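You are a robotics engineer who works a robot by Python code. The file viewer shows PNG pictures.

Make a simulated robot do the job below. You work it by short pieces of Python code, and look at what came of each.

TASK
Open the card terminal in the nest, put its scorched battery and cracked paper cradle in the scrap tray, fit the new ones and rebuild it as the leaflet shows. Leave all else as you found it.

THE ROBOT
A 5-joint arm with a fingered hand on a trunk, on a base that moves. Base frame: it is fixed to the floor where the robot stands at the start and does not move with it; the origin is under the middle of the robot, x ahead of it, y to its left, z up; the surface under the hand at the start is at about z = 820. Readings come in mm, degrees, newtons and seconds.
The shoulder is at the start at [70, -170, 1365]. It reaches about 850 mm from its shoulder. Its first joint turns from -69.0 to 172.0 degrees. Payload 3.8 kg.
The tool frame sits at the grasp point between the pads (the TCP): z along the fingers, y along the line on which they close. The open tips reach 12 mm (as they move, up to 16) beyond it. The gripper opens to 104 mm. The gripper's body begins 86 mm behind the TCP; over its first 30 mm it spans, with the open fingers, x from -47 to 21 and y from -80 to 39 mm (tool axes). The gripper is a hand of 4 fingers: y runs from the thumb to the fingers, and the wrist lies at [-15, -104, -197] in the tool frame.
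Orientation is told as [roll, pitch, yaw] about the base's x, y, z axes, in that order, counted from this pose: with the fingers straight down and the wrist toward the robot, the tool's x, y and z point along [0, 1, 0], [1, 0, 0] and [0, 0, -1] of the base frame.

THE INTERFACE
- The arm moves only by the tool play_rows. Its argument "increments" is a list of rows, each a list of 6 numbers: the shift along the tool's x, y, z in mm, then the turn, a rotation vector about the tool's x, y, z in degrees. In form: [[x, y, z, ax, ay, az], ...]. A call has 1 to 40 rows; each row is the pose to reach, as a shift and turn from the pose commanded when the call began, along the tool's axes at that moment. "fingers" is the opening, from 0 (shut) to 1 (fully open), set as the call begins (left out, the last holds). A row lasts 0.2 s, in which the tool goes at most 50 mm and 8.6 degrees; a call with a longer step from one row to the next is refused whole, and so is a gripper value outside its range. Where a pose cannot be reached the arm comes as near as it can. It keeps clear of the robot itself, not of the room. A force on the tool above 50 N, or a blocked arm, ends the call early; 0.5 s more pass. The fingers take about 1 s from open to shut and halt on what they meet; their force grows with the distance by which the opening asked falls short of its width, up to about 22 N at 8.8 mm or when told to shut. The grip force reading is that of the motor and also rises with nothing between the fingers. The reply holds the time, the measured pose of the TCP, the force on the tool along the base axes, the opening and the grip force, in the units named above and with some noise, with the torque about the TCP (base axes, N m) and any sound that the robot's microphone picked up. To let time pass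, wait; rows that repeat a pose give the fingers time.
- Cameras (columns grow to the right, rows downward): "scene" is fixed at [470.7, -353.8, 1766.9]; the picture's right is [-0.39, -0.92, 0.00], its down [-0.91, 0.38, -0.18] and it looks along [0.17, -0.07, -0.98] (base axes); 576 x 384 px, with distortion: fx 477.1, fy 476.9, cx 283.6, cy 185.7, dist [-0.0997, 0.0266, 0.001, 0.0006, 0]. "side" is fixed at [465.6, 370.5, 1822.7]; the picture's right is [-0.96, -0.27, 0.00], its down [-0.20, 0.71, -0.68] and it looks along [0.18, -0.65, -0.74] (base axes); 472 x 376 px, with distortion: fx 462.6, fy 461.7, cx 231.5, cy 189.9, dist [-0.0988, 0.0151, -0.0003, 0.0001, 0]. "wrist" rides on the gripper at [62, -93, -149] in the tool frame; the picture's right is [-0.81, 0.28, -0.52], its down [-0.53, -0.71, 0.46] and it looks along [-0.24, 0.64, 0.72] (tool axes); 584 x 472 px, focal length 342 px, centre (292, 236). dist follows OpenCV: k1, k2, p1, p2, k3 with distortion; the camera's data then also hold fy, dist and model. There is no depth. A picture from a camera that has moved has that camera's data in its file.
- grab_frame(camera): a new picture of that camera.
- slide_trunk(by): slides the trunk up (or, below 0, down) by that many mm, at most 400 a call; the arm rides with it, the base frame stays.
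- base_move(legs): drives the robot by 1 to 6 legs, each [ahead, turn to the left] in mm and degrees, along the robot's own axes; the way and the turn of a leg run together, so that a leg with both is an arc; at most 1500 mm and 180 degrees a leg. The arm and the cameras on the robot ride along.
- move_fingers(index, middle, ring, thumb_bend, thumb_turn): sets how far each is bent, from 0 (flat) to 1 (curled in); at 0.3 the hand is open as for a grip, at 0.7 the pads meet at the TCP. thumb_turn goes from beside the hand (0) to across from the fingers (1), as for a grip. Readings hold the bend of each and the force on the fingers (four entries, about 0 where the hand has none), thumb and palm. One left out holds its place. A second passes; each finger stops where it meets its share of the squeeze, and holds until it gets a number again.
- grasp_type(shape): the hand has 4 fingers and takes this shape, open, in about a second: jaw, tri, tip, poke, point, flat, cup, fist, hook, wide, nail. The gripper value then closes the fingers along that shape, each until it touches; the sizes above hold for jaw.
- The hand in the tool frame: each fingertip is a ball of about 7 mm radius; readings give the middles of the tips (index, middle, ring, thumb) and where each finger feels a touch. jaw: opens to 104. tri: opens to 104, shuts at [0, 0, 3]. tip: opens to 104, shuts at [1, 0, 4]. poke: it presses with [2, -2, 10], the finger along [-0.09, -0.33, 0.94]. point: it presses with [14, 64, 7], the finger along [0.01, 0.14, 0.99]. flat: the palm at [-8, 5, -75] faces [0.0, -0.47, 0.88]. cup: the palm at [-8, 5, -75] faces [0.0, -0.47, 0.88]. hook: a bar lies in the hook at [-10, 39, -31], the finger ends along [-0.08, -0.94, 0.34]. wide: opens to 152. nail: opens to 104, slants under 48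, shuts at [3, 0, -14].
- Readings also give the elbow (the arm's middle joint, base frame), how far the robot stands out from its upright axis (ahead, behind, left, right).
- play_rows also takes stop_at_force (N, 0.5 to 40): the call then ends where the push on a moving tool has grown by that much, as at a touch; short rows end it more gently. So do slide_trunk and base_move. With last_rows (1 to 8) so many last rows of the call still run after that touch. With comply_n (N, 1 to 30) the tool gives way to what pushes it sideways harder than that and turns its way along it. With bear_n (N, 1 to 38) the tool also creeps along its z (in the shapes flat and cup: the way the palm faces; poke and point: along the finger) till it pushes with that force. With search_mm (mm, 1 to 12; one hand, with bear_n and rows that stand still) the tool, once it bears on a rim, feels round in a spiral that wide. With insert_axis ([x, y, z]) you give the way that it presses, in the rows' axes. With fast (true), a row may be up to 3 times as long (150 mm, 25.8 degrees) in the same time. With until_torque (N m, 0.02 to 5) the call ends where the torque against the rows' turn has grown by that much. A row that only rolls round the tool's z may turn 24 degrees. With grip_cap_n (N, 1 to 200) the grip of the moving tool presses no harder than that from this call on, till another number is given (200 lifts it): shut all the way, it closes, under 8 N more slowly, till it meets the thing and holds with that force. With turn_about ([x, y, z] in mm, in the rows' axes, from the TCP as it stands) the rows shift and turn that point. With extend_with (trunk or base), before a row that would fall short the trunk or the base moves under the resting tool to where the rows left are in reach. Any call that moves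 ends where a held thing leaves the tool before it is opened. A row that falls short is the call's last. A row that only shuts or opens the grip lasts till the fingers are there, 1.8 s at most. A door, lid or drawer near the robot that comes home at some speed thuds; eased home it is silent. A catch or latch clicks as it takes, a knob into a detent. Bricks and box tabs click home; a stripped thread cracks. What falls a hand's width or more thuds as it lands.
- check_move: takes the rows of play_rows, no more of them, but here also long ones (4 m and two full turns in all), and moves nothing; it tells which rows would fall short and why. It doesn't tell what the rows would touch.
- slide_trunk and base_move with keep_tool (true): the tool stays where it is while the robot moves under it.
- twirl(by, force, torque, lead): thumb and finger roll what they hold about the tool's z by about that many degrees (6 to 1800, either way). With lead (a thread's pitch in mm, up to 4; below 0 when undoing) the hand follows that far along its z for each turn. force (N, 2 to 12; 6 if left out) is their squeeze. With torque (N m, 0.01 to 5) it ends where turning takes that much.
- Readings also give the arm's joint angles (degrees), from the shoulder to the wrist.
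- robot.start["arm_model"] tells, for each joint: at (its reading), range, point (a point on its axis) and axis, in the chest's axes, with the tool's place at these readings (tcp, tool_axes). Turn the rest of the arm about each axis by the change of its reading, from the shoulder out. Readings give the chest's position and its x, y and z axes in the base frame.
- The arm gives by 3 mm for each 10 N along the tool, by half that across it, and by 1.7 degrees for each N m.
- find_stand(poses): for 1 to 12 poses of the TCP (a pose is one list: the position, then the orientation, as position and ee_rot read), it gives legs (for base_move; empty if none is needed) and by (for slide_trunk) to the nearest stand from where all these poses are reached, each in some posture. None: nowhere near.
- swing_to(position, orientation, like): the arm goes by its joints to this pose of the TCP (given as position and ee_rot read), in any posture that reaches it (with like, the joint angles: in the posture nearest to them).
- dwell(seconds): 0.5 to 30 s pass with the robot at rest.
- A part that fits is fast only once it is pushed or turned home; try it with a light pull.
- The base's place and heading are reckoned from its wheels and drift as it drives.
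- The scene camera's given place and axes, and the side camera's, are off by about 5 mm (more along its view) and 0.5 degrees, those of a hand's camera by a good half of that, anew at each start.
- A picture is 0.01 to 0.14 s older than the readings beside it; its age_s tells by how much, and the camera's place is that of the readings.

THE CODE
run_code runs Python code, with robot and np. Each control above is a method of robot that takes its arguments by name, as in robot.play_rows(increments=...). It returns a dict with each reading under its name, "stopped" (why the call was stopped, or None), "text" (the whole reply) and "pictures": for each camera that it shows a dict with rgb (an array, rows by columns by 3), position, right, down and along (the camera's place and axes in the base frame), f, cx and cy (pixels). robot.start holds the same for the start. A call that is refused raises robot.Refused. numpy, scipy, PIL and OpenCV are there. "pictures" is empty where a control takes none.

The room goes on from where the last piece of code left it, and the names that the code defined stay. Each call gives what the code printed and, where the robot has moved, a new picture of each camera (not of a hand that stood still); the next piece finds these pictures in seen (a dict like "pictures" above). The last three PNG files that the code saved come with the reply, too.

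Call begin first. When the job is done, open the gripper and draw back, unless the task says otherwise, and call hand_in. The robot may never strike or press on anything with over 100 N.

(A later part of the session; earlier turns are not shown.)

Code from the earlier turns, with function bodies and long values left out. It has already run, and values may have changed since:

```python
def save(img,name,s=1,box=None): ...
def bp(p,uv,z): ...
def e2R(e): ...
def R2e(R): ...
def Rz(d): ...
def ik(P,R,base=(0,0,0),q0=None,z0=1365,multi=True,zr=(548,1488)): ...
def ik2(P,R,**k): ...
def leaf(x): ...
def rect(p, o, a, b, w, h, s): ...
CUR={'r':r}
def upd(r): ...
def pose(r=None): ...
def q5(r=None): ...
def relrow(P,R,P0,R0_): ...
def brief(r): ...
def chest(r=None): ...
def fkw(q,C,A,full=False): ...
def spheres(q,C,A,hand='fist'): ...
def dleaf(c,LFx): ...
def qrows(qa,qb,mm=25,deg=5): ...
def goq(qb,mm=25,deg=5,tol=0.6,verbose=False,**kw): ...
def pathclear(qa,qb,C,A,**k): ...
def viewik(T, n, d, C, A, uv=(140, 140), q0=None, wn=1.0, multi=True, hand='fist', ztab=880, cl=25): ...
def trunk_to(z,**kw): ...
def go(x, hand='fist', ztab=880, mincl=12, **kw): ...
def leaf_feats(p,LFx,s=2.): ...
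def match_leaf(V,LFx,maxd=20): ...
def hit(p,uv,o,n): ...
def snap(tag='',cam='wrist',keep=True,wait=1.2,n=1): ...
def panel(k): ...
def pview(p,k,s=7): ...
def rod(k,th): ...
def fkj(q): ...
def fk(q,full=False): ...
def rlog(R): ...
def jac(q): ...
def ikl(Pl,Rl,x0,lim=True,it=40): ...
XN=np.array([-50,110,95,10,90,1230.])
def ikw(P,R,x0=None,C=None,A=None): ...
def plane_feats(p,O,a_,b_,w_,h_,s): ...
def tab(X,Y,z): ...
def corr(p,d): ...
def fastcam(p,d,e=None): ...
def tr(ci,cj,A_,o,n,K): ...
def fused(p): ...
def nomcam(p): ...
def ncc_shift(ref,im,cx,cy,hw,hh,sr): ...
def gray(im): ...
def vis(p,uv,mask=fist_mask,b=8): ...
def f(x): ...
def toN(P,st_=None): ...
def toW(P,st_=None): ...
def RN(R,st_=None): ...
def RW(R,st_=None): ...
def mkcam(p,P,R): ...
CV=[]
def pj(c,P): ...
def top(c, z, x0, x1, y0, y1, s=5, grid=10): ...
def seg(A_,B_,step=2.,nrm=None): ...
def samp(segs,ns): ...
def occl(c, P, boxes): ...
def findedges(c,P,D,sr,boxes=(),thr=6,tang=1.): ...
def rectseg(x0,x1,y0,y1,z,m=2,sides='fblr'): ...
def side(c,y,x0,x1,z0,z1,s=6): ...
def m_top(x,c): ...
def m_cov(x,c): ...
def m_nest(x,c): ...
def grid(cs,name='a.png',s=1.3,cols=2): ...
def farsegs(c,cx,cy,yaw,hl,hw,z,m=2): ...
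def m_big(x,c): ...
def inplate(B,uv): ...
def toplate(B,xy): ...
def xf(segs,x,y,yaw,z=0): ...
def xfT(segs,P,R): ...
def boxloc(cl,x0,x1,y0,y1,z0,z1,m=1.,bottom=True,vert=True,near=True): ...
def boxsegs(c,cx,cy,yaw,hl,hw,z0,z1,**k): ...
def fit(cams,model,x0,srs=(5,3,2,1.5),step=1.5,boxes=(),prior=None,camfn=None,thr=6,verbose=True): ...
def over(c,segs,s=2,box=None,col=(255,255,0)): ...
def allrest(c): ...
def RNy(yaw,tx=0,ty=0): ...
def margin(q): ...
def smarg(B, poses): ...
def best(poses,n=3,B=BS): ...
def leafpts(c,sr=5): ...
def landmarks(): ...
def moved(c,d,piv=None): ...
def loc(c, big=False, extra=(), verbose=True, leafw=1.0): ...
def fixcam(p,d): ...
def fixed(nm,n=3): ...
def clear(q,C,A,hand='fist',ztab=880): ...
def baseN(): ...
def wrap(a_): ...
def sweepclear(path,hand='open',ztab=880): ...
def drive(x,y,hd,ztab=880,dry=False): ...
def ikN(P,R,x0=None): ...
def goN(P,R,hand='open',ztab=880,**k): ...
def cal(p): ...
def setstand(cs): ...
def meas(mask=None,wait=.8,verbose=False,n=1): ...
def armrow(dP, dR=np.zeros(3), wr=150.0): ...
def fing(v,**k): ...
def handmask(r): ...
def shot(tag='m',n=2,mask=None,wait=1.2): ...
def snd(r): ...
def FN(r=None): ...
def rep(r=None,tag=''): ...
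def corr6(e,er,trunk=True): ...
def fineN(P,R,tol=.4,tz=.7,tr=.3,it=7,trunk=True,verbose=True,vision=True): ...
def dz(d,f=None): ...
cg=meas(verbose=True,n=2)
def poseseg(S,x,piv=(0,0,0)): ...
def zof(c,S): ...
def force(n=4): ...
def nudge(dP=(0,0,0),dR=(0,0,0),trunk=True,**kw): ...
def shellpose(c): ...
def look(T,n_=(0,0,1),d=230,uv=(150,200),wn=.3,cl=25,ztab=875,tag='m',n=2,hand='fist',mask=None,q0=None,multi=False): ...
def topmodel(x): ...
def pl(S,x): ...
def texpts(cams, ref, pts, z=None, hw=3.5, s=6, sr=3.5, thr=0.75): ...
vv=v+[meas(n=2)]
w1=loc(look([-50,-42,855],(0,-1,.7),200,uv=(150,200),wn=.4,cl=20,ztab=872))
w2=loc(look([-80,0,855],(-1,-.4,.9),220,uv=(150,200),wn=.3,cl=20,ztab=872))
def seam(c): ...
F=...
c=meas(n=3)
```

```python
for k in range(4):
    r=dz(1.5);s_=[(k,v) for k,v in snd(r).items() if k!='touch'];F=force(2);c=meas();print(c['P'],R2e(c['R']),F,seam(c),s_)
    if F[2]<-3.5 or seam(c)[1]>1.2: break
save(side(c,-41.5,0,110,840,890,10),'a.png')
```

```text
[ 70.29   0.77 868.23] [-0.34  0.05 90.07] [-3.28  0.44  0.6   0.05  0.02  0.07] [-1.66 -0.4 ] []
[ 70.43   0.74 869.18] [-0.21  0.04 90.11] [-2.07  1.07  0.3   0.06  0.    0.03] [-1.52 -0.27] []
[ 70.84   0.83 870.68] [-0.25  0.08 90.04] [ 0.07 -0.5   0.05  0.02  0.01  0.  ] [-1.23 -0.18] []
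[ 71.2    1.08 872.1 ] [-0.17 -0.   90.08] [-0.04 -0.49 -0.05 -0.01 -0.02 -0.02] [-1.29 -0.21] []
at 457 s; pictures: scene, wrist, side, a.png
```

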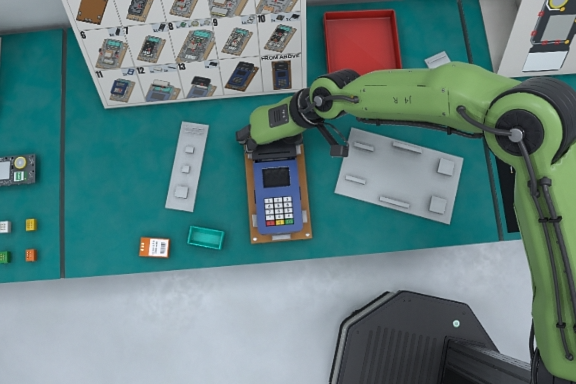

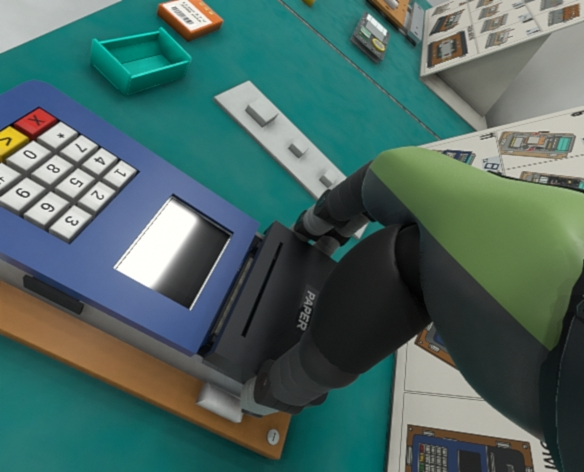

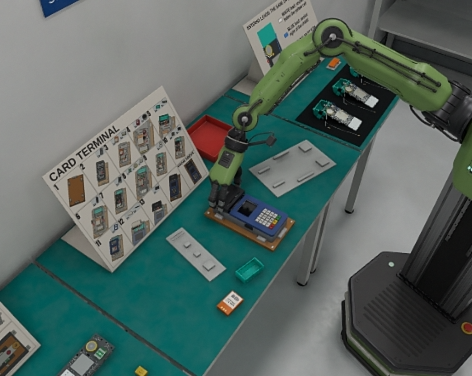

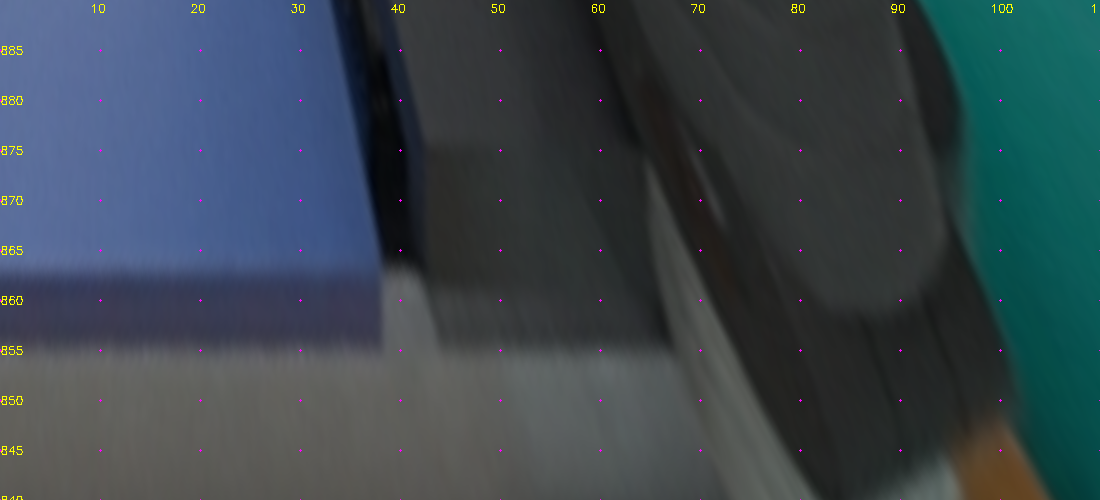

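```python
r=upd(robot.play_rows(increments=[armrow([-2.,0,0])]));print(force(1))
r=dz(8,3);rep(r);r=dz(30,3);rep(r)
ch=meas(n=3);print(ch['P'],R2e(ch['R']))
# cover pose in the hand
S_COVH=[([40,41.95,869.55],[88,41.95,869.55]),([40,-41.95,869.55],[88,-41.95,869.55]),([38.1,-39,869.55],[38.1,39,869.55])]
save(ch['rgb'],'a.png',2.5)
```

```text
[-0.04  0.41  0.2  -0.01  0.01 -0.01]
 P [ 69.85   1.51 881.77] e [-0.4   0.1  89.85] F [-0.19  0.25  0.5 ] M [-0.04  0.02 -0.04] w 88.9 grip 15.9 [3.7, 8.1, 0.0, 0.0, 11.8, 0.0] stop None {'touch': [[8.6, 41.4, -1.9], [-9.0, 40.9, 4.8], None, [0.5, -43.5, -0.4]]}
 P [ 69.55   2.04 910.47] e [-0.4   0.1  90.05] F [ 0.75  0.27 -0.7 ] M [-0.01 -0.    0.03] w 88.9 grip 16.2 [3.7, 8.1, 0.1, 0.0, 11.9, 0.1] stop None {'touch': [[8.3, 40.7, -0.9], [-9.1, 41.0, 5.2], None, [-0.1, -43.3, -0.4]]}
[ 69.71   1.09 910.38] [-0.32  0.05 90.05]
at 463 s; pictures: scene, wrist, side, a.png
```

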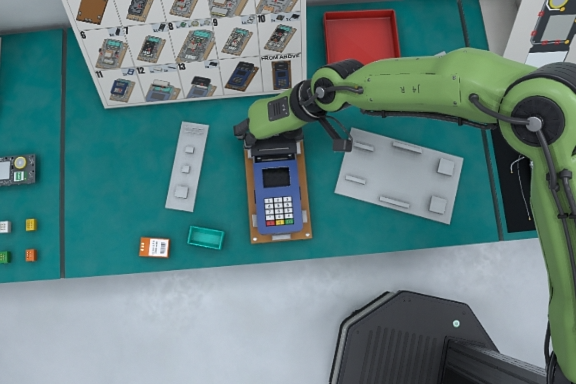

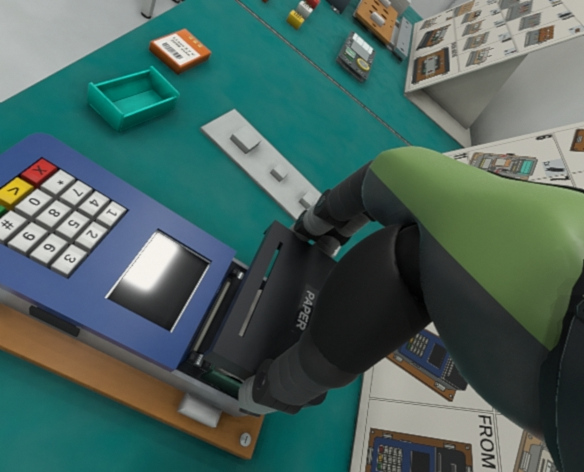

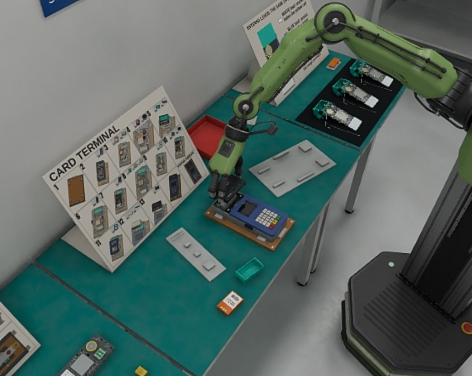

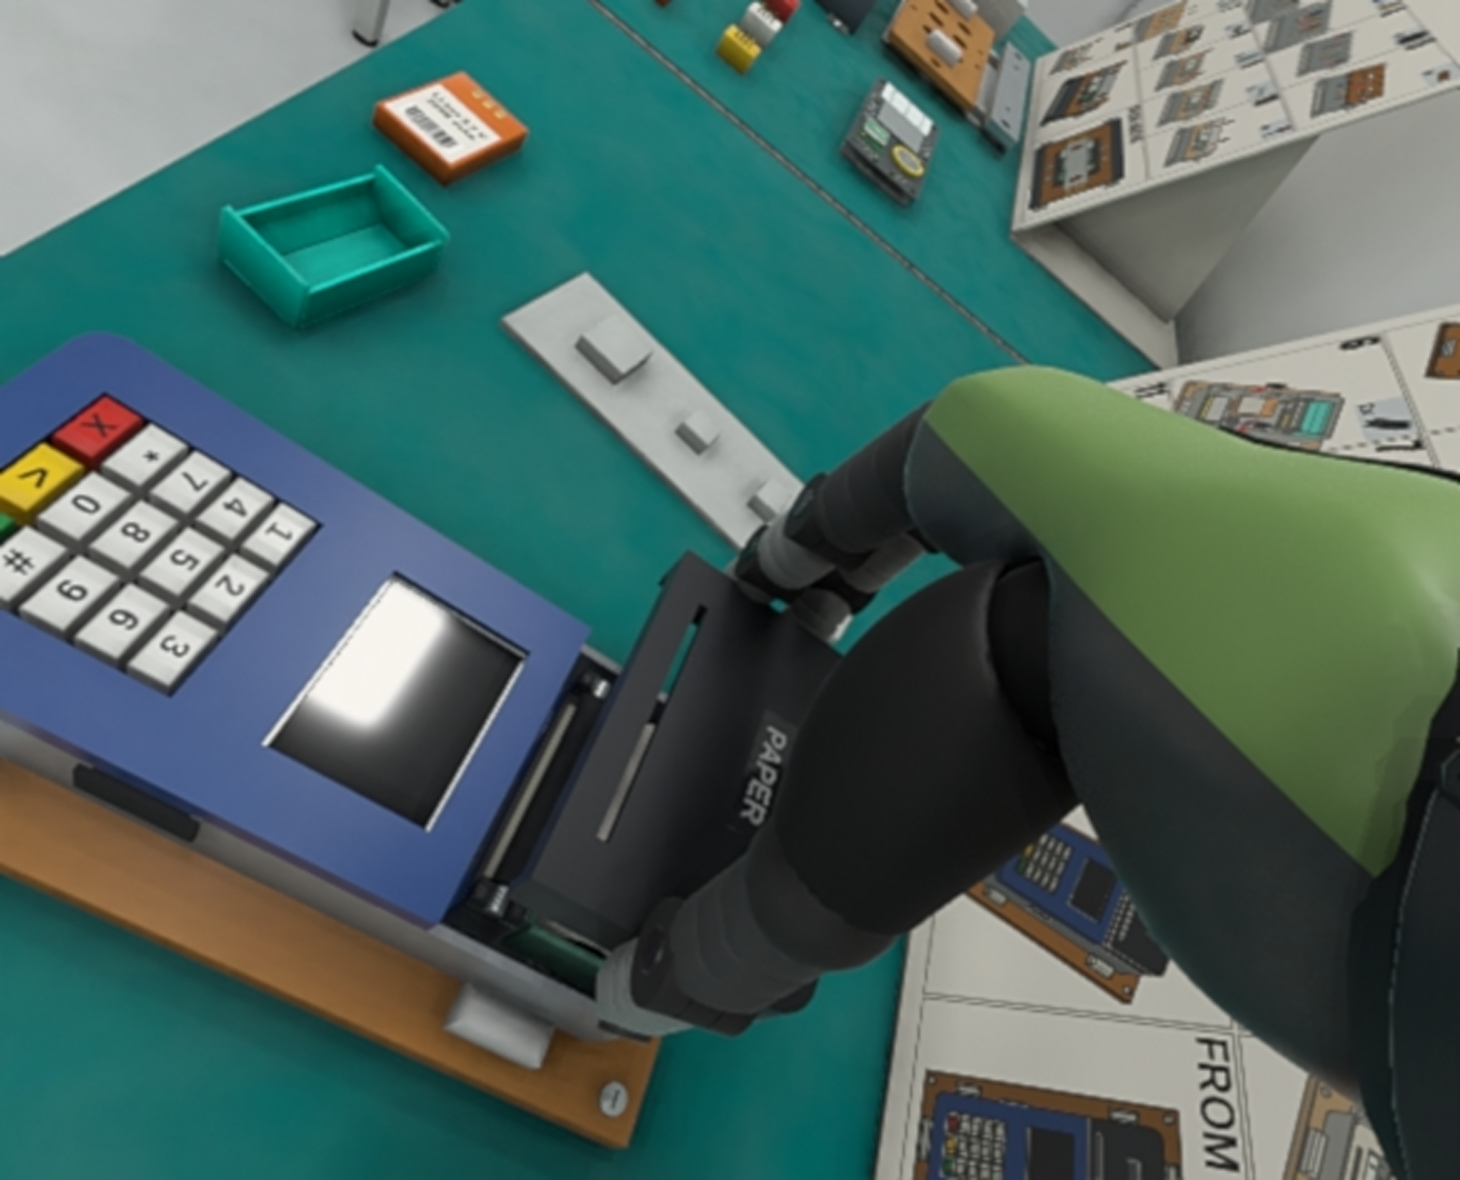

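```python
xe=fit([vv[5],CV[15],CV[11]],lambda x,c:[([x[0]-x[1]*250,-250,822],[x[0]+x[1]*300,300,822])],[-152,0],srs=(14,8,4,2),step=4,prior=[20,.02])
PARK={'cover':(-104,-143,88)}
x=ikN([-104,-143,900],RNy(88));print(x)
dz(15)
r=goN([-104,-143,925],RNy(88));c=fineN([-104,-143,870],RNy(88),it=2,tol=1,tz=2)
save(c['rgb'],'a.png',2)
```

```text
fit [-149.91    0.  ] n 241 mad 0.36 inl 0.80 sd [0.08 0.  ]
[ -52.48   99.28  124.72  -25.44   87.05 1299.02]
fine 2 err [ 0.5  -0.07  0.06] [ 0.22 -0.27 -0.19]
at 475 s; pictures: scene, wrist, side, a.png
```

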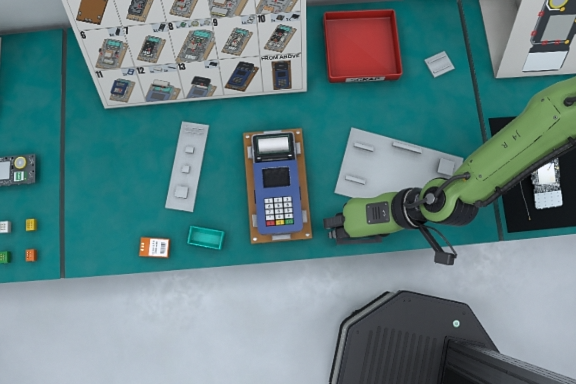

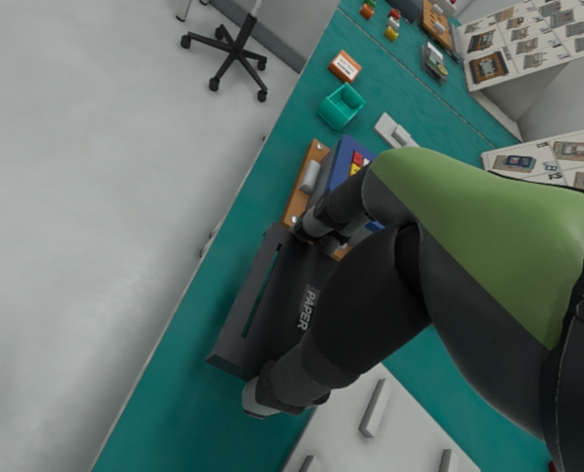

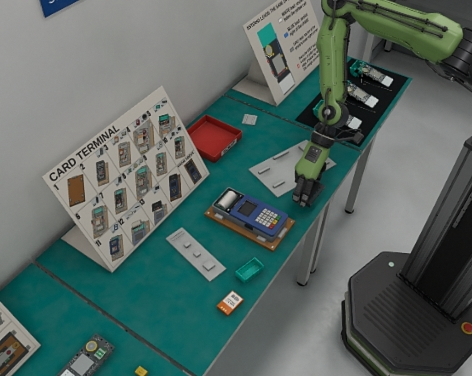

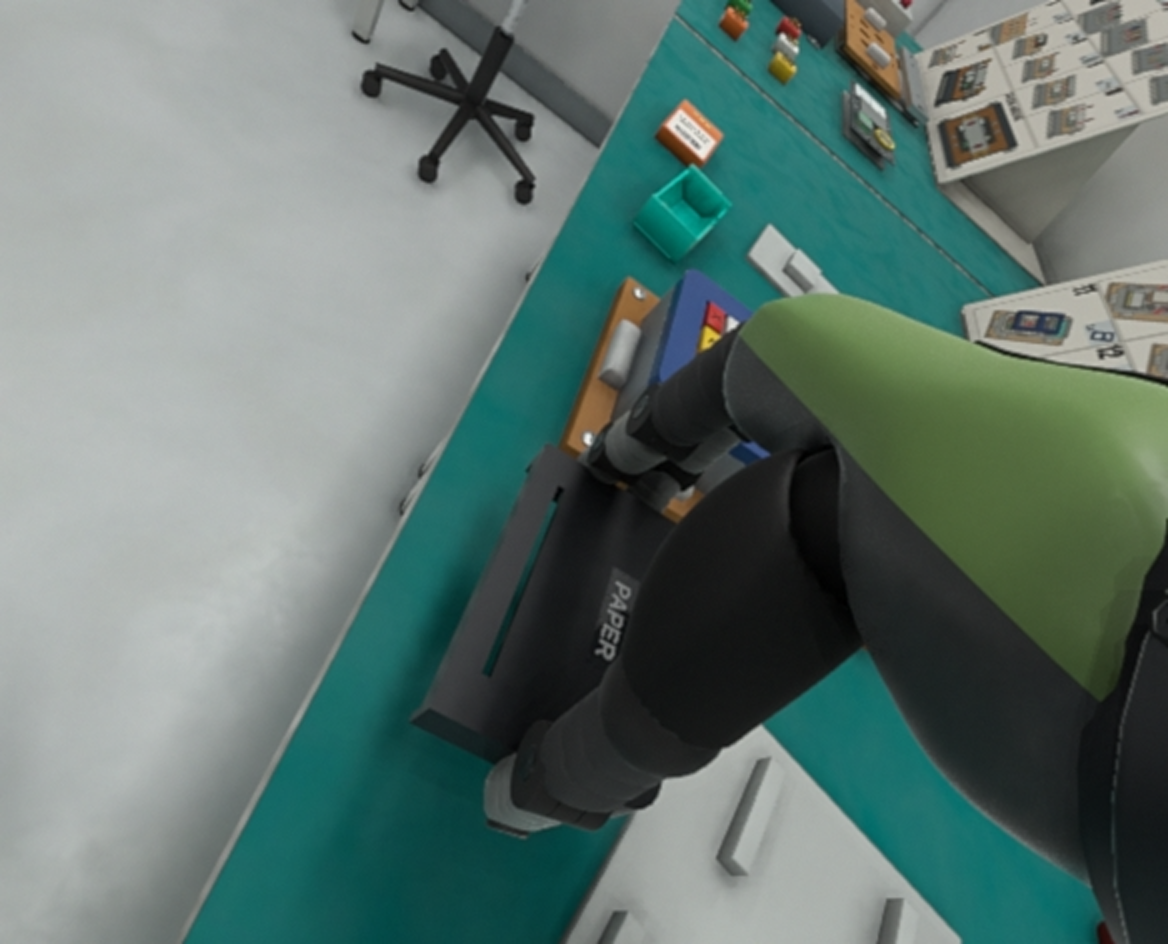

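```python
def zN(): return toN(pose()[0])[2]
def settle(maxd,step=1.2,thr=1.5,verbose=True,n=2):
    d=0;log=[]
    while d<maxd-1e-6:
        s_=min(step,maxd-d);r=dz(-s_);d+=s_;ss=[(k,v) for k,v in snd(r).items() if k!='touch'];F=np.r_[FN(r),0,0,0]
        if F[2]>thr*.5 or n>2: F=force(n)
        log.append('%.1f:%.1f'%(zN(),F[2])+(str(ss) if ss else ''))
        if F[2]>thr: break
    if verbose: print('settle',' '.join(log),'F',F)
    return F
r=dz(-28,3);rep(r)
F=settle(14);rep();c=meas();print(c['P'],R2e(c['R']))
save(c['rgb'],'a.png',2)
```

```text
P [-103.42 -142.84  843.57] e [-0.2  -0.3  87.95] F [-0.01 -1.17 -0.7 ] M [ 0.05 -0.02  0.03] w 89.2 grip 16.0 [3.7, 8.3, 0.0, 0.1, 12.1, 0.0] stop None {'touch': [[9.2, 41.5, -1.0], [-8.7, 40.6, 3.9], None, [1.1, -42.7, -1.5]]}
settle 841.7:-0.6 840.7:-0.2 838.7:-0.6 836.5:0.1 835.8:0.2 834.8:0.4 835.0:2.1 F [ 0.51 -0.99  2.15  0.07  0.02 -0.  ]
 P [-103.48 -143.29  834.97] e [-0.2  -0.5  87.75] F [ 1.   -1.03  2.3 ] M [0.07 0.05 0.02] w 89.2 grip 16.2 [4.0, 8.2, 0.0, 0.0, 12.7, 0.0] stop None {'touch': [[8.8, 40.9, -2.1], [-9.2, 41.5, 4.9], None, [-0.2, -42.7, -0.7]]}
[-103.79 -143.16  834.46] [-0.18 -0.41 87.79]
at 484 s; pictures: scene, wrist, side, a.png
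```

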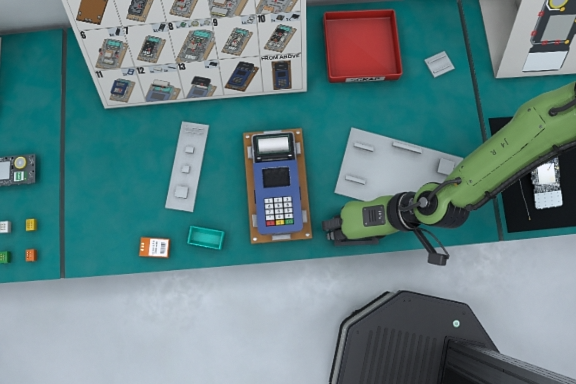

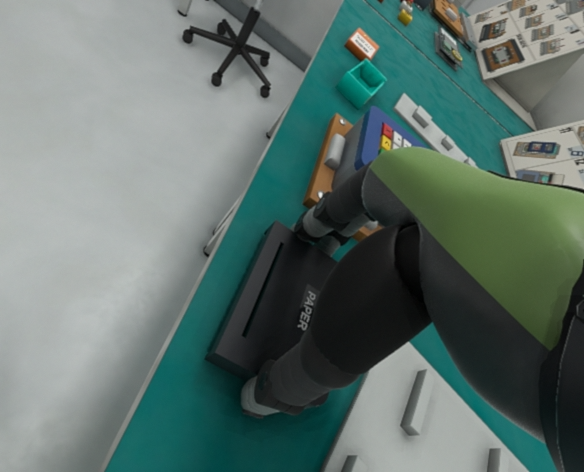

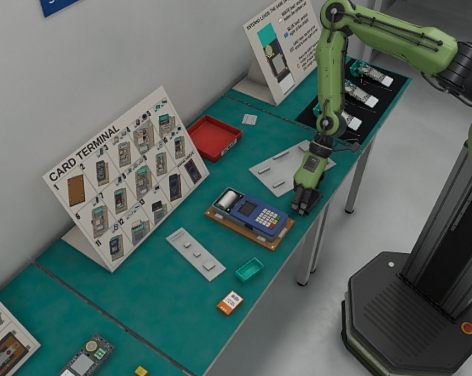

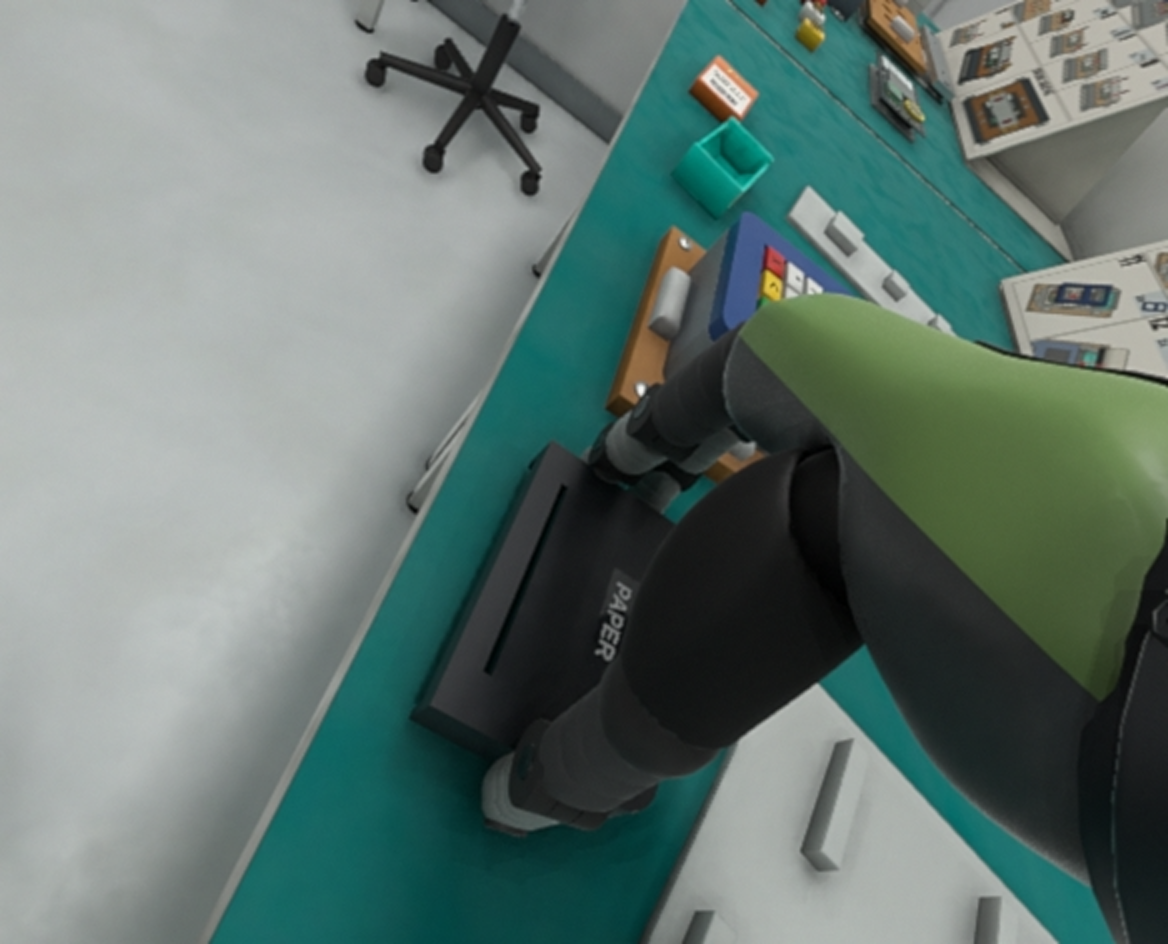

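```python
PARK['cover']=(c['P'].copy(),c['R'].copy())
r=fing(1);rep(r);r=dz(40);cc1=meas(n=2)
dz(40);upd(robot.grasp_type(shape='fist'))
OCC=[([-97,-41,830],[38,41,864]),([38,-41,830],[97,41,857]),([-135,-186,822],[-72,-100,838])]
p1=loc(look([70,0,855],(0,0,1),190,uv=(150,220),wn=.3,cl=20,ztab=868))
p2=loc(look([70,0,855],(0,-1,1),190,uv=(150,220),wn=.3,cl=20,ztab=868))
p3=loc(look([70,0,855],(-.8,-.3,1),190,uv=(150,220),wn=.3,cl=20,ztab=868))
grid([cc1,p1,p2,p3],s=1.5)
save(np.hstack([top(cc,857,20,110,-50,50,6) for cc in (p1,p2,p3)]),'b.png')
```

```text
P [-103.32 -143.44  834.57] e [-0.2  -0.3  87.85] F [-0.41 -0.35  0.1 ] M [-0.01 -0.   -0.02] w 103.2 grip 0.0 [0.0, 0.0, 0.1, 0.0, 0.0, 0.0] stop None {}
look [ -51.69  142.47   83.41   29.75   12.81 1150.69] [-1.21  0.9   0.57  3.29  9.39  1.7 ] [16.6, 'table']
loc [ 0.62 -0.06 -0.7  -0.03  0.01 -0.01] edges 234 mad 0.13 leaf 0 mad 0.00 sd [0.11 0.08 0.15]
look [ -38.63  107.59   90.89   -7.45  102.26 1147.48] [-0.64 -0.23  0.22  6.39 -2.47  0.91] [19.5, 'table']
loc [ 0.12 -0.25 -0.19 -0.02  0.05 -0.04] edges 186 mad 0.15 leaf 107 mad 0.07 sd [0.24 0.11 0.17]
look [ -62.    138.29   94.69  -31.57   83.54 1239.91] [ 0.04 -0.27  0.   -0.87  8.57  1.07] [40.3, 'table']
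loc [ 0.14 -0.05 -0.27 -0.02  0.01  0.  ] edges 142 mad 0.10 leaf 44 mad 0.05 sd [0.23 0.09 0.12]
at 515 s; pictures: scene, wrist, side, a.png, b.png
```

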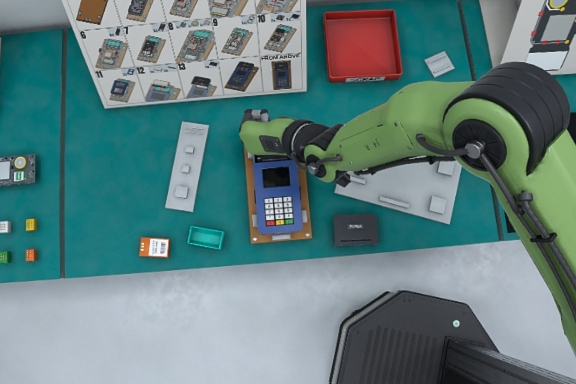

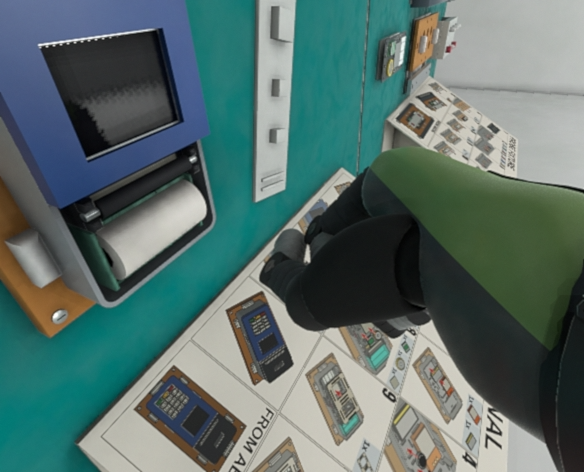

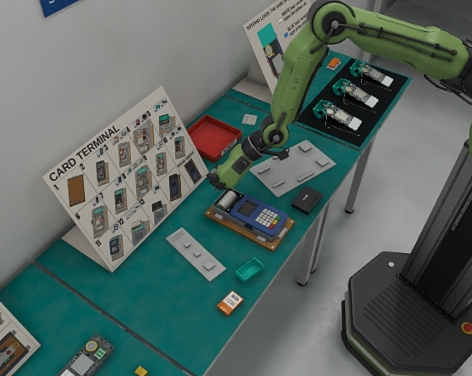

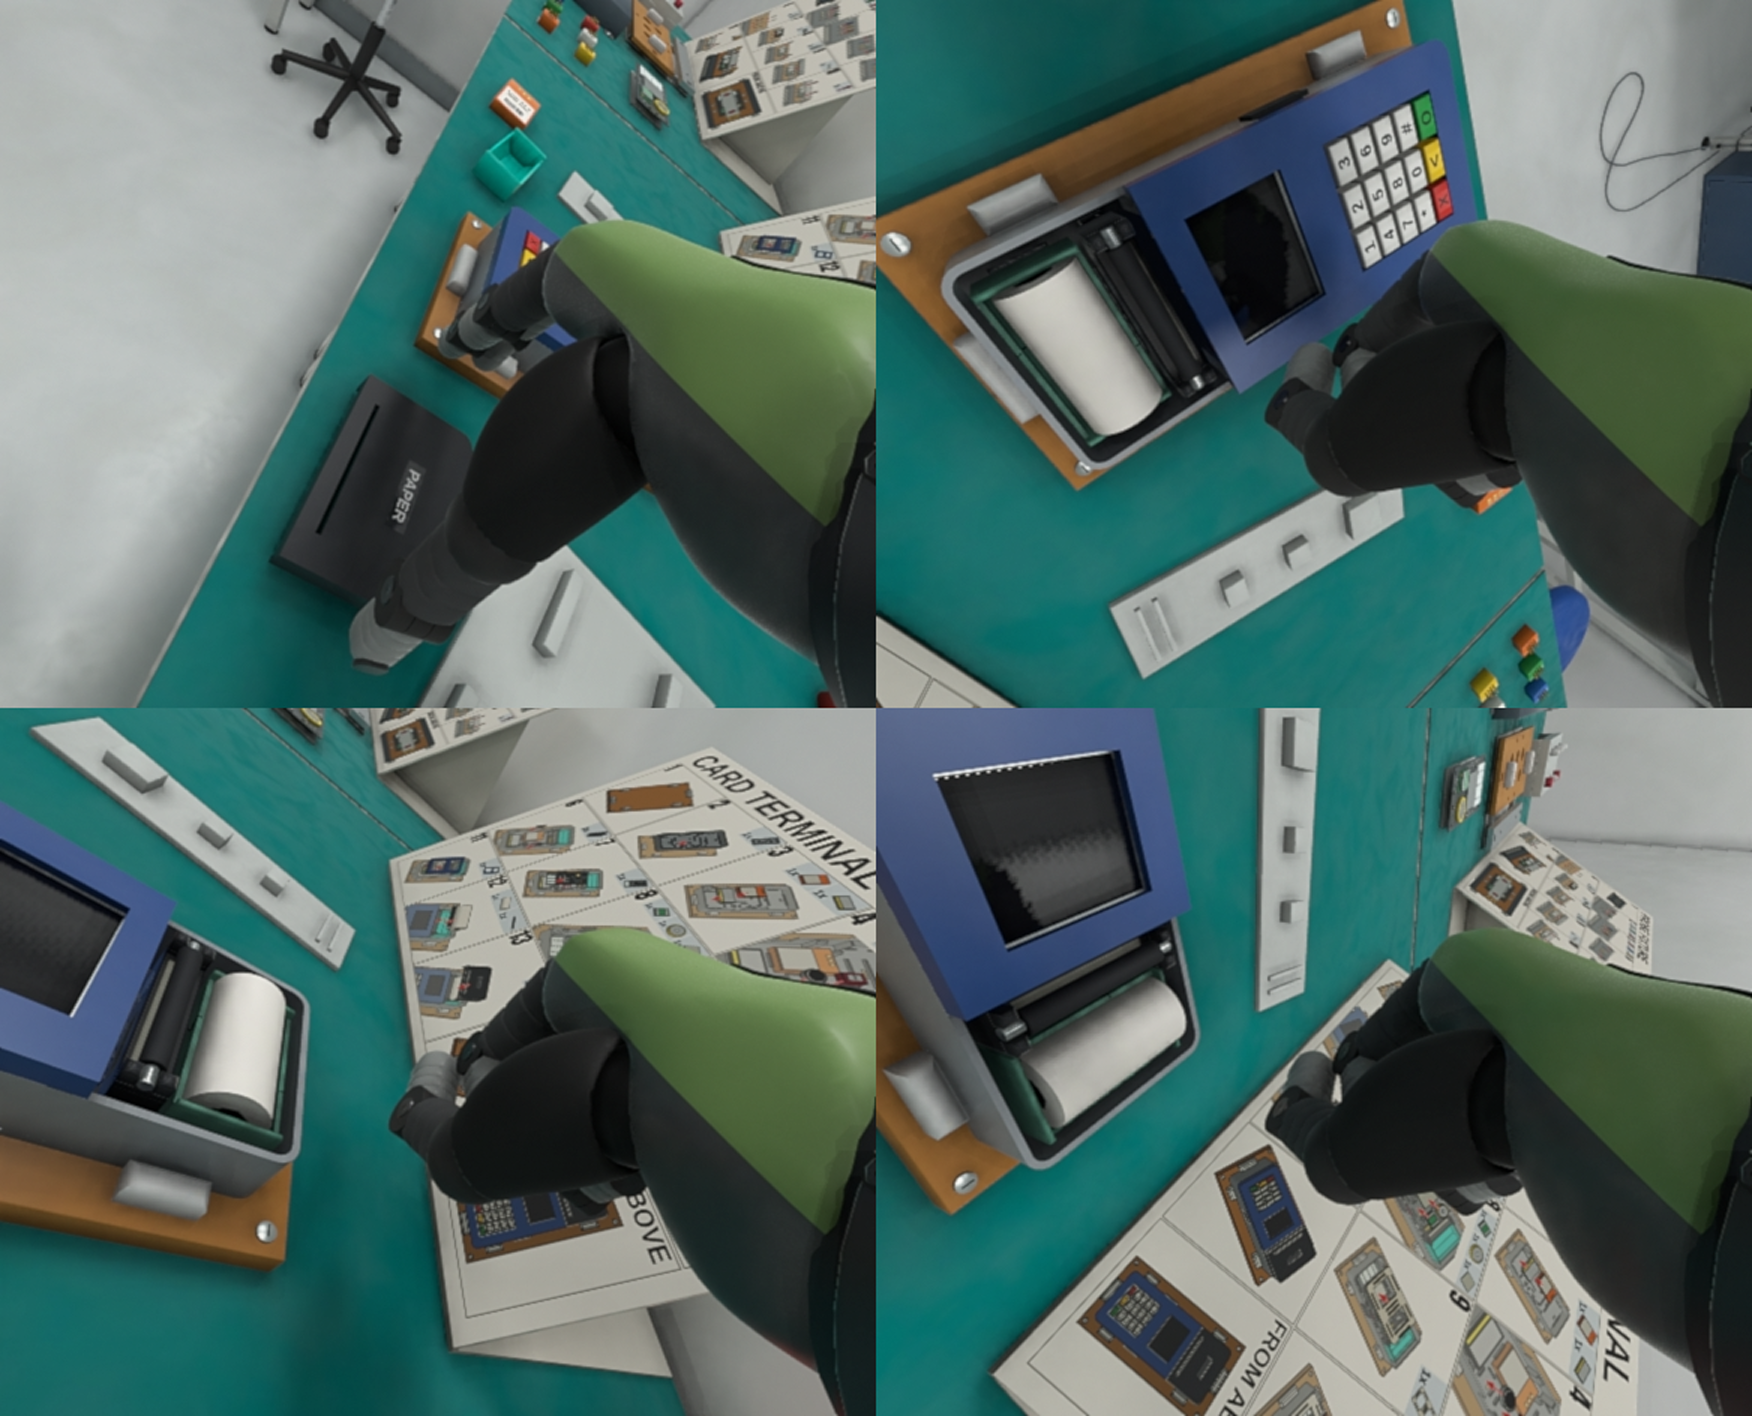

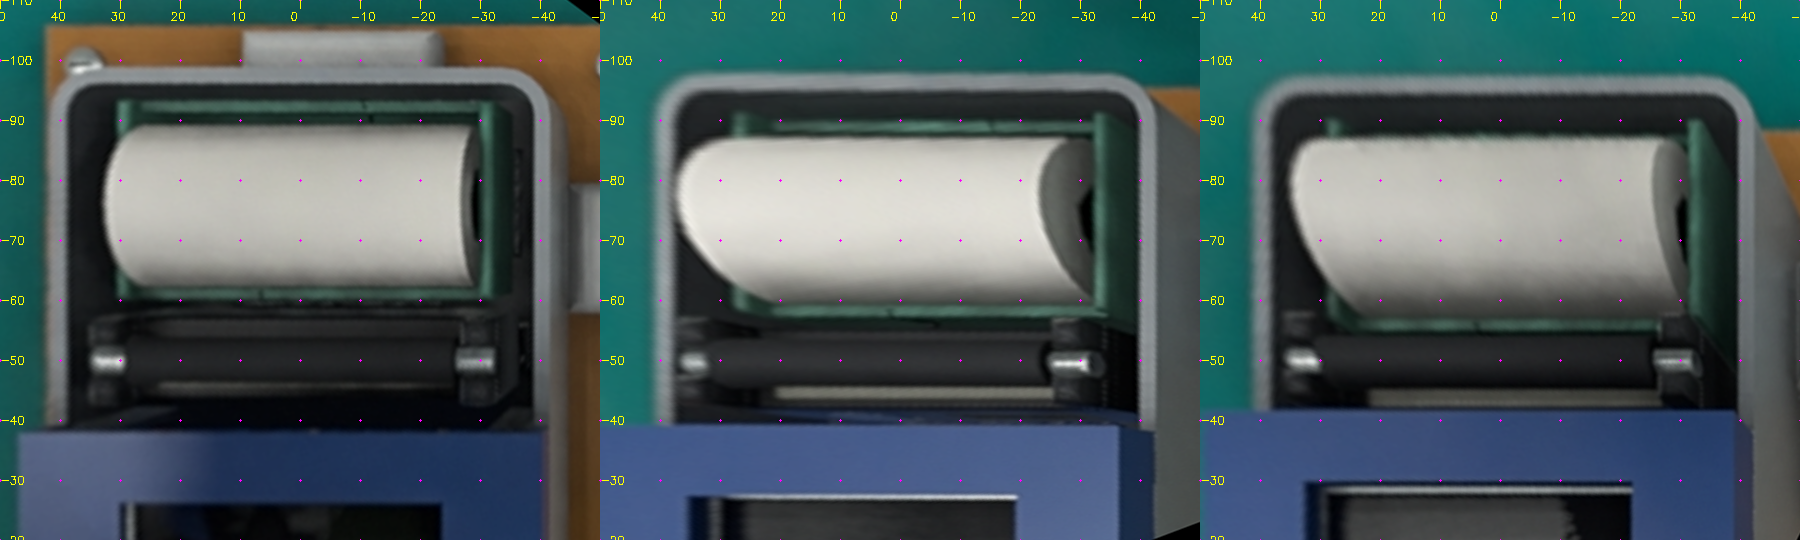

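```python
print('floor cable',bp(p1,(490,120),0),bp(p1,(485,80),0),'box',bp(p1,(555,130),300))
for P_,yw in (([159,-345,835],90),([159,-345,900],90),([2,0,865],90)):
    x=ikN(P_,RNy(yw),XN);C,A=chest();print(x,clear(x[:5],np.r_[C[:2],x[5]],A,'open',822))
S_RIM=[([42,42,857],[88,42,857]),([42,-42,857],[88,-42,857]),([98,-32,857],[98,32,857]),([44,39.5,857],[88,39.5,857]),([44,-39.5,857],[88,-39.5,857]),([95.5,-32,857],[95.5,32,857])]
def rimmodel(x):
    dx,dy,yaw,z,hw,t,xb=x
    return xf([([44,hw,z],[88,hw,z]),([44,-hw,z],[88,-hw,z]),([xb,-32,z],[xb,32,z]),([46,hw-t,z],[88,hw-t,z]),([46,-hw+t,z],[88,-hw+t,z]),([xb-t,-32,z],[xb-t,32,z])],dx,dy,yaw)
xr=fit([p1,p2,p3],lambda x,c:rimmodel(x),[0,.5,0,857,42,2.5,98.5],srs=(2,1.5),prior=[.01,2,.3,2,1,1,2],boxes=[([62,-28,840],[89,28,863])])
goN([2,.5,930],RNy(90),hand='fist')
upd(robot.grasp_type(shape='tri'));fing(1)
c=fineN([2,.5,890],RNy(90.1),it=3)
r=dz(865.3-c['P'][2],3);c=meas();print(c['P'],R2e(c['R']))
r=fing(0,grip_cap_n=14);upd(robot.dwell(seconds=1.5));rep();F=force(3);print(F,CUR['r']['fingertips'])
ct0=meas(n=2);print(ct0['P'])
```

```text
floor cable [-1576.21   722.93     0.  ] [-1544.99   512.12     0.  ] box [-1562.     748.45   300.  ]
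[ -55.74   82.02   57.01   43.43   67.9  1280.34] [0.0, 'table']
[ -55.74   82.02   57.01   43.42   67.89 1345.35] [65.0, 'table']
[ -46.11  127.89   97.71    5.42  114.63 1147.97] [30.0, 'table']
fit [  0.     0.8   -0.07 855.2   42.28   2.9   98.92] n 582 mad 0.22 inl 0.87 sd [0.   0.11 0.07 0.08 0.05 0.05 0.06]
fine 2 err [ 0.07  0.28 -0.54] [-0.01 -0.18 -0.05]
[  2.48   0.78 865.88] [-0.19  0.05 90.05]
 P [  2.15   0.52 865.67] e [-0.2   0.   90.15] F [ 0.64 -0.31  0.  ] M [0.01 0.01 0.05] w 80.9 grip 14.6 [5.9, 6.8, 0.0, 0.0, 13.0, 0.0] stop None {'touch': [[9.4, 42.8, 4.0], [-8.6, 41.7, 4.5], None, [0.1, -42.1, 2.7]]}
[-0.31 -0.22  0.47  0.02  0.    0.01] [[7.1, 46.2, 3.7], [-9.1, 45.4, 3.7], [-25.7, -4.7, -65.5], [0.2, -46.9, 2.3]]
[  2.47   0.65 865.91]
at 532 s; pictures: scene, wrist, side
```

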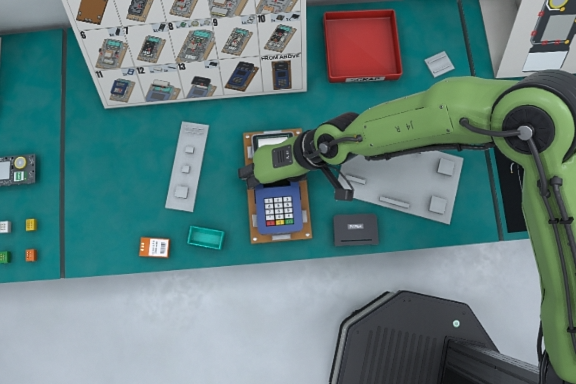

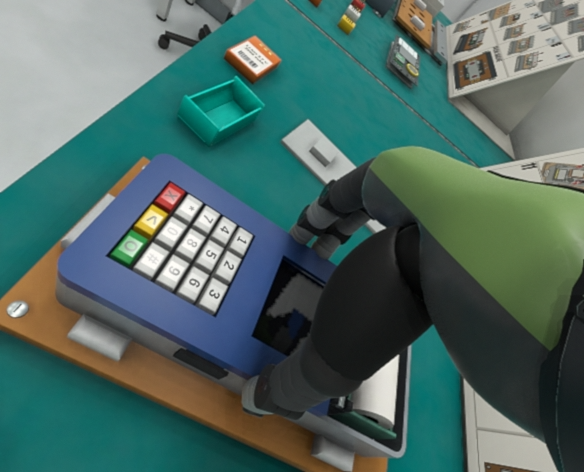

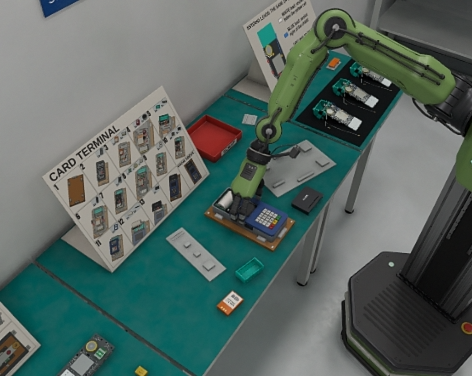

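```python
def track(c0,c,X,hw=6,s=4,sr=5):
    # apparent motion of a spot, as a shift in the plane facing the camera (N axes)
    X=np.array(X,float);d=X-c0['position'];d/=np.linalg.norm(d);e1=np.cross(d,[0,0,1.]);e1/=np.linalg.norm(e1);e2=np.cross(d,e1)
    W_=hw+sr+1;O=X-e1*W_-e2*W_
    A_=gray(rect(c0,O,e1,e2,2*W_,2*W_,s));B_=gray(rect(c,O,e1,e2,2*W_,2*W_,s));m=ncc_shift(A_,B_,int(W_*s),int(W_*s),int(hw*s),int(hw*s),int(sr*s))
    if m is None: return 'lost'
    return '(%.1f across, %.1f up, q%.2f)'%(m[0]/s,m[1]/s/e2[2],m[2])
SP={'blue':[-95,39,864],'key':[-58.5,-2,865.5],'side':[-37,-44,848],'rim':[95,-40,856]}
def tr_all(c0,c): return ' '.join(k+track(c0,c,X) for k,X in SP.items())
for k in range(3):
    r=dz(1.);s_=[(k,v) for k,v in snd(r).items() if k!='touch'];F=force(2);c=meas();print(c['P'],F,s_,tr_all(ct0,c))
    if F[2]<-2.2: break
```

```text
[  2.79   0.75 865.93] [-0.4   0.07 -1.55 -0.   -0.01 -0.03] [] blue(-0.2 across, -0.2 up, q0.98) key(-0.0 across, -0.5 up, q1.00) side(0.3 across, -0.4 up, q0.99) rim(-0.2 across, 0.1 up, q1.00)
[  2.66   0.68 866.36] [ 0.19 -0.09 -2.25  0.03 -0.01 -0.01] [] blue(-0.0 across, 0.1 up, q0.99) key(0.0 across, 0.2 up, q1.00) side(-0.1 across, 0.4 up, q0.99) rim(-0.2 across, 0.0 up, q1.00)
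at 537 s; pictures: scene, wrist, side
```

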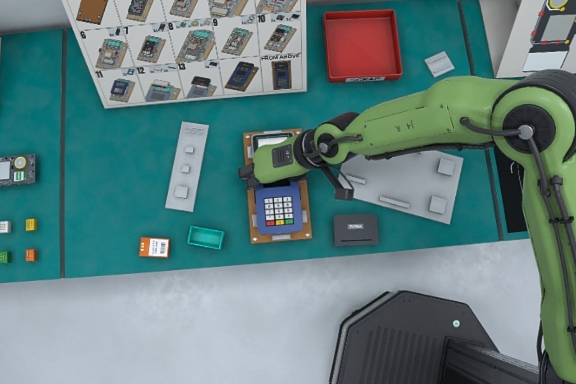

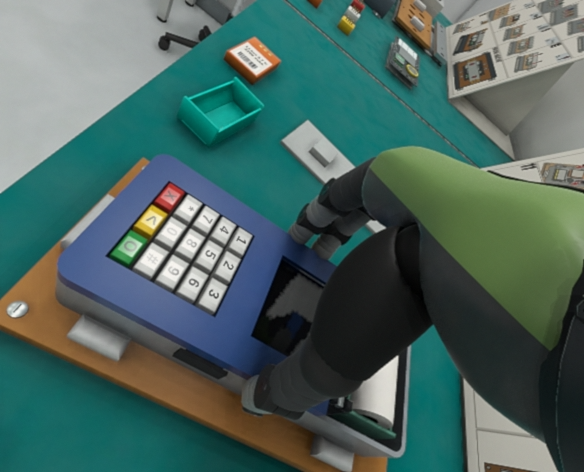

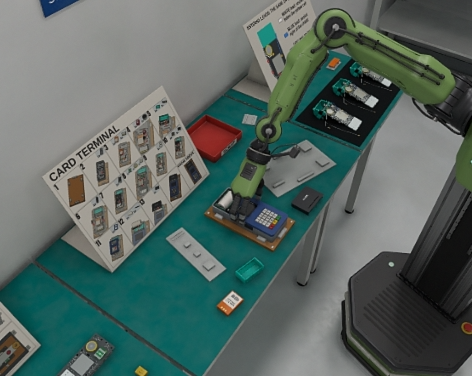

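```python
Fp=F
for k in range(6):
    r=upd(robot.play_rows(increments=[armrow([.7,0,.35])]));s_=[(k,v) for k,v in snd(r).items() if k!='touch'];F=force(2);c=meas();print(c['P'],F,s_,tr_all(ct0,c))
    if F[2]>-.7 or np.linalg.norm(F[:3])>9 or (np.linalg.norm(F[:3])<np.linalg.norm(Fp[:3])-1.2): break
    Fp=F
```

```text
[  2.78   0.38 867.28] [-0.77 -0.06 -3.4   0.01 -0.01  0.03] [] blue(0.4 across, 1.7 up, q0.95) key(0.1 across, 1.2 up, q0.99) side(-0.1 across, 0.8 up, q0.99) rim(0.7 across, -0.3 up, q0.99)
[  3.33   0.62 867.62] [-2.1  -0.21 -2.1   0.    0.01  0.  ] [] blue(0.5 across, 2.1 up, q0.95) key(0.3 across, 1.8 up, q0.99) side(0.1 across, 1.2 up, q0.99) rim(0.6 across, 0.2 up, q0.99)
[  3.71  -0.02 868.07] [-2.54  0.75 -2.5   0.01  0.01  0.02] [] blue(0.3 across, 2.2 up, q0.95) key(0.5 across, 1.3 up, q0.99) side(0.6 across, 0.5 up, q0.99) rim(0.8 across, 0.2 up, q0.99)
[  3.92   0.28 868.3 ] [-3.26 -0.83 -2.65  0.04  0.01  0.  ] [] blue(0.4 across, 3.3 up, q0.95) key(0.6 across, 2.4 up, q0.98) side(0.4 across, 1.8 up, q0.98) rim(0.7 across, 0.1 up, q1.00)
[  3.89   0.3  868.34] [-3.02 -0.16 -2.65  0.01  0.03  0.  ] [] blue(0.5 across, 3.3 up, q0.95) key(0.6 across, 2.4 up, q0.98) side(0.4 across, 1.9 up, q0.98) rim(0.7 across, 0.2 up, q0.99)
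[  4.45  -0.1  868.82] [-4.25  0.79 -2.4   0.02 -0.    0.02] [] blue(0.4 across, 4.1 up, q0.95) key(0.8 across, 2.8 up, q0.98) side(0.6 across, 1.7 up, q0.97) rim(0.9 across, -0.0 up, q0.99)
at 551 s; pictures: scene, wrist, side
```

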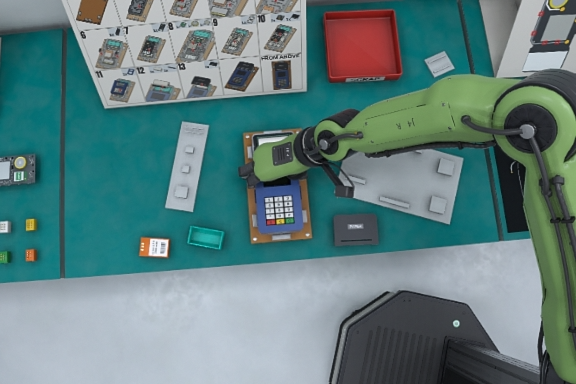

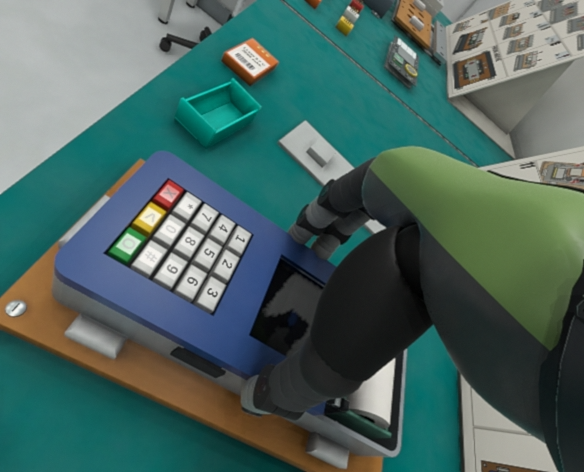

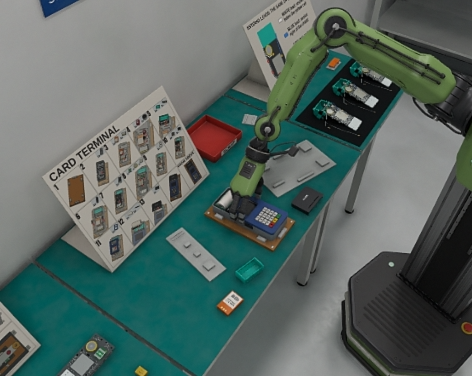

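```python
r=upd(robot.play_rows(increments=[armrow([.3,0,-1.])]));F=force(2);c=meas();print(c['P'],F,tr_all(ct0,c));Fp=F
for k in range(6):
    r=upd(robot.play_rows(increments=[armrow([.8,0,0])]));s_=[(k,v) for k,v in snd(r).items() if k!='touch'];F=force(2);c=meas();print(c['P'],F,s_,tr_all(ct0,c))
    if np.linalg.norm(F[:3])>9 or (np.linalg.norm(F[:3])<np.linalg.norm(Fp[:3])-1.2): break
    Fp=F
save(np.vstack([side(cc,-41.5,-100,100,825,880,7) for cc in (ct0,c)]),'a.png')
```

```text
[  4.41  -0.   869.08] [-3.37  0.09 -1.55  0.04 -0.01  0.03] blue(0.5 across, 4.1 up, q0.95) key(0.7 across, 2.9 up, q0.98) side(0.5 across, 1.9 up, q0.97) rim(1.0 across, 0.6 up, q1.00)
[  4.66   0.47 868.03] [-5.49 -0.66 -1.85  0.02  0.02 -0.01] [] blue(0.5 across, 3.0 up, q0.95) key(0.5 across, 2.3 up, q0.99) side(0.2 across, 1.8 up, q0.98) rim(0.7 across, 0.3 up, q0.99)
[  5.34   0.69 868.48] [-6.55 -0.82 -0.9   0.02 -0.   -0.03] [] blue(0.6 across, 4.1 up, q0.95) key(0.7 across, 3.6 up, q0.99) side(0.3 across, 3.3 up, q0.98) rim(0.5 across, 0.6 up, q1.00)
[  5.72   0.57 868.67] [-6.78 -1.21 -1.4   0.    0.   -0.01] [] blue(0.5 across, 4.5 up, q0.95) key(0.8 across, 3.8 up, q0.98) side(0.5 across, 3.8 up, q0.97) rim(0.5 across, 0.7 up, q1.00)
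[  6.37   0.13 868.64] [-8.36  0.4  -1.75  0.04  0.05 -0.02] [] blue(0.5 across, 4.0 up, q0.95) key(0.8 across, 2.9 up, q0.99) side(0.7 across, 2.5 up, q0.97) rim(0.6 across, 0.7 up, q0.99)
[  6.91   0.28 868.47] [-8.3  -0.37 -1.25  0.05  0.05  0.  ] [] blue(0.6 across, 4.1 up, q0.95) key(0.8 across, 3.1 up, q0.99) side(0.4 across, 2.7 up, q0.97) rim(0.5 across, 0.4 up, q1.00)
[  7.32   0.38 868.99] [-9.35  0.22 -0.55 -0.    0.04  0.03] [] blue(0.7 across, 5.2 up, q0.95) key(1.0 across, 4.1 up, q0.99) side(0.5 across, 3.8 up, q0.96) rim(0.5 across, 0.6 up, q1.00)
at 567 s; pictures: scene, wrist, side, a.png
```

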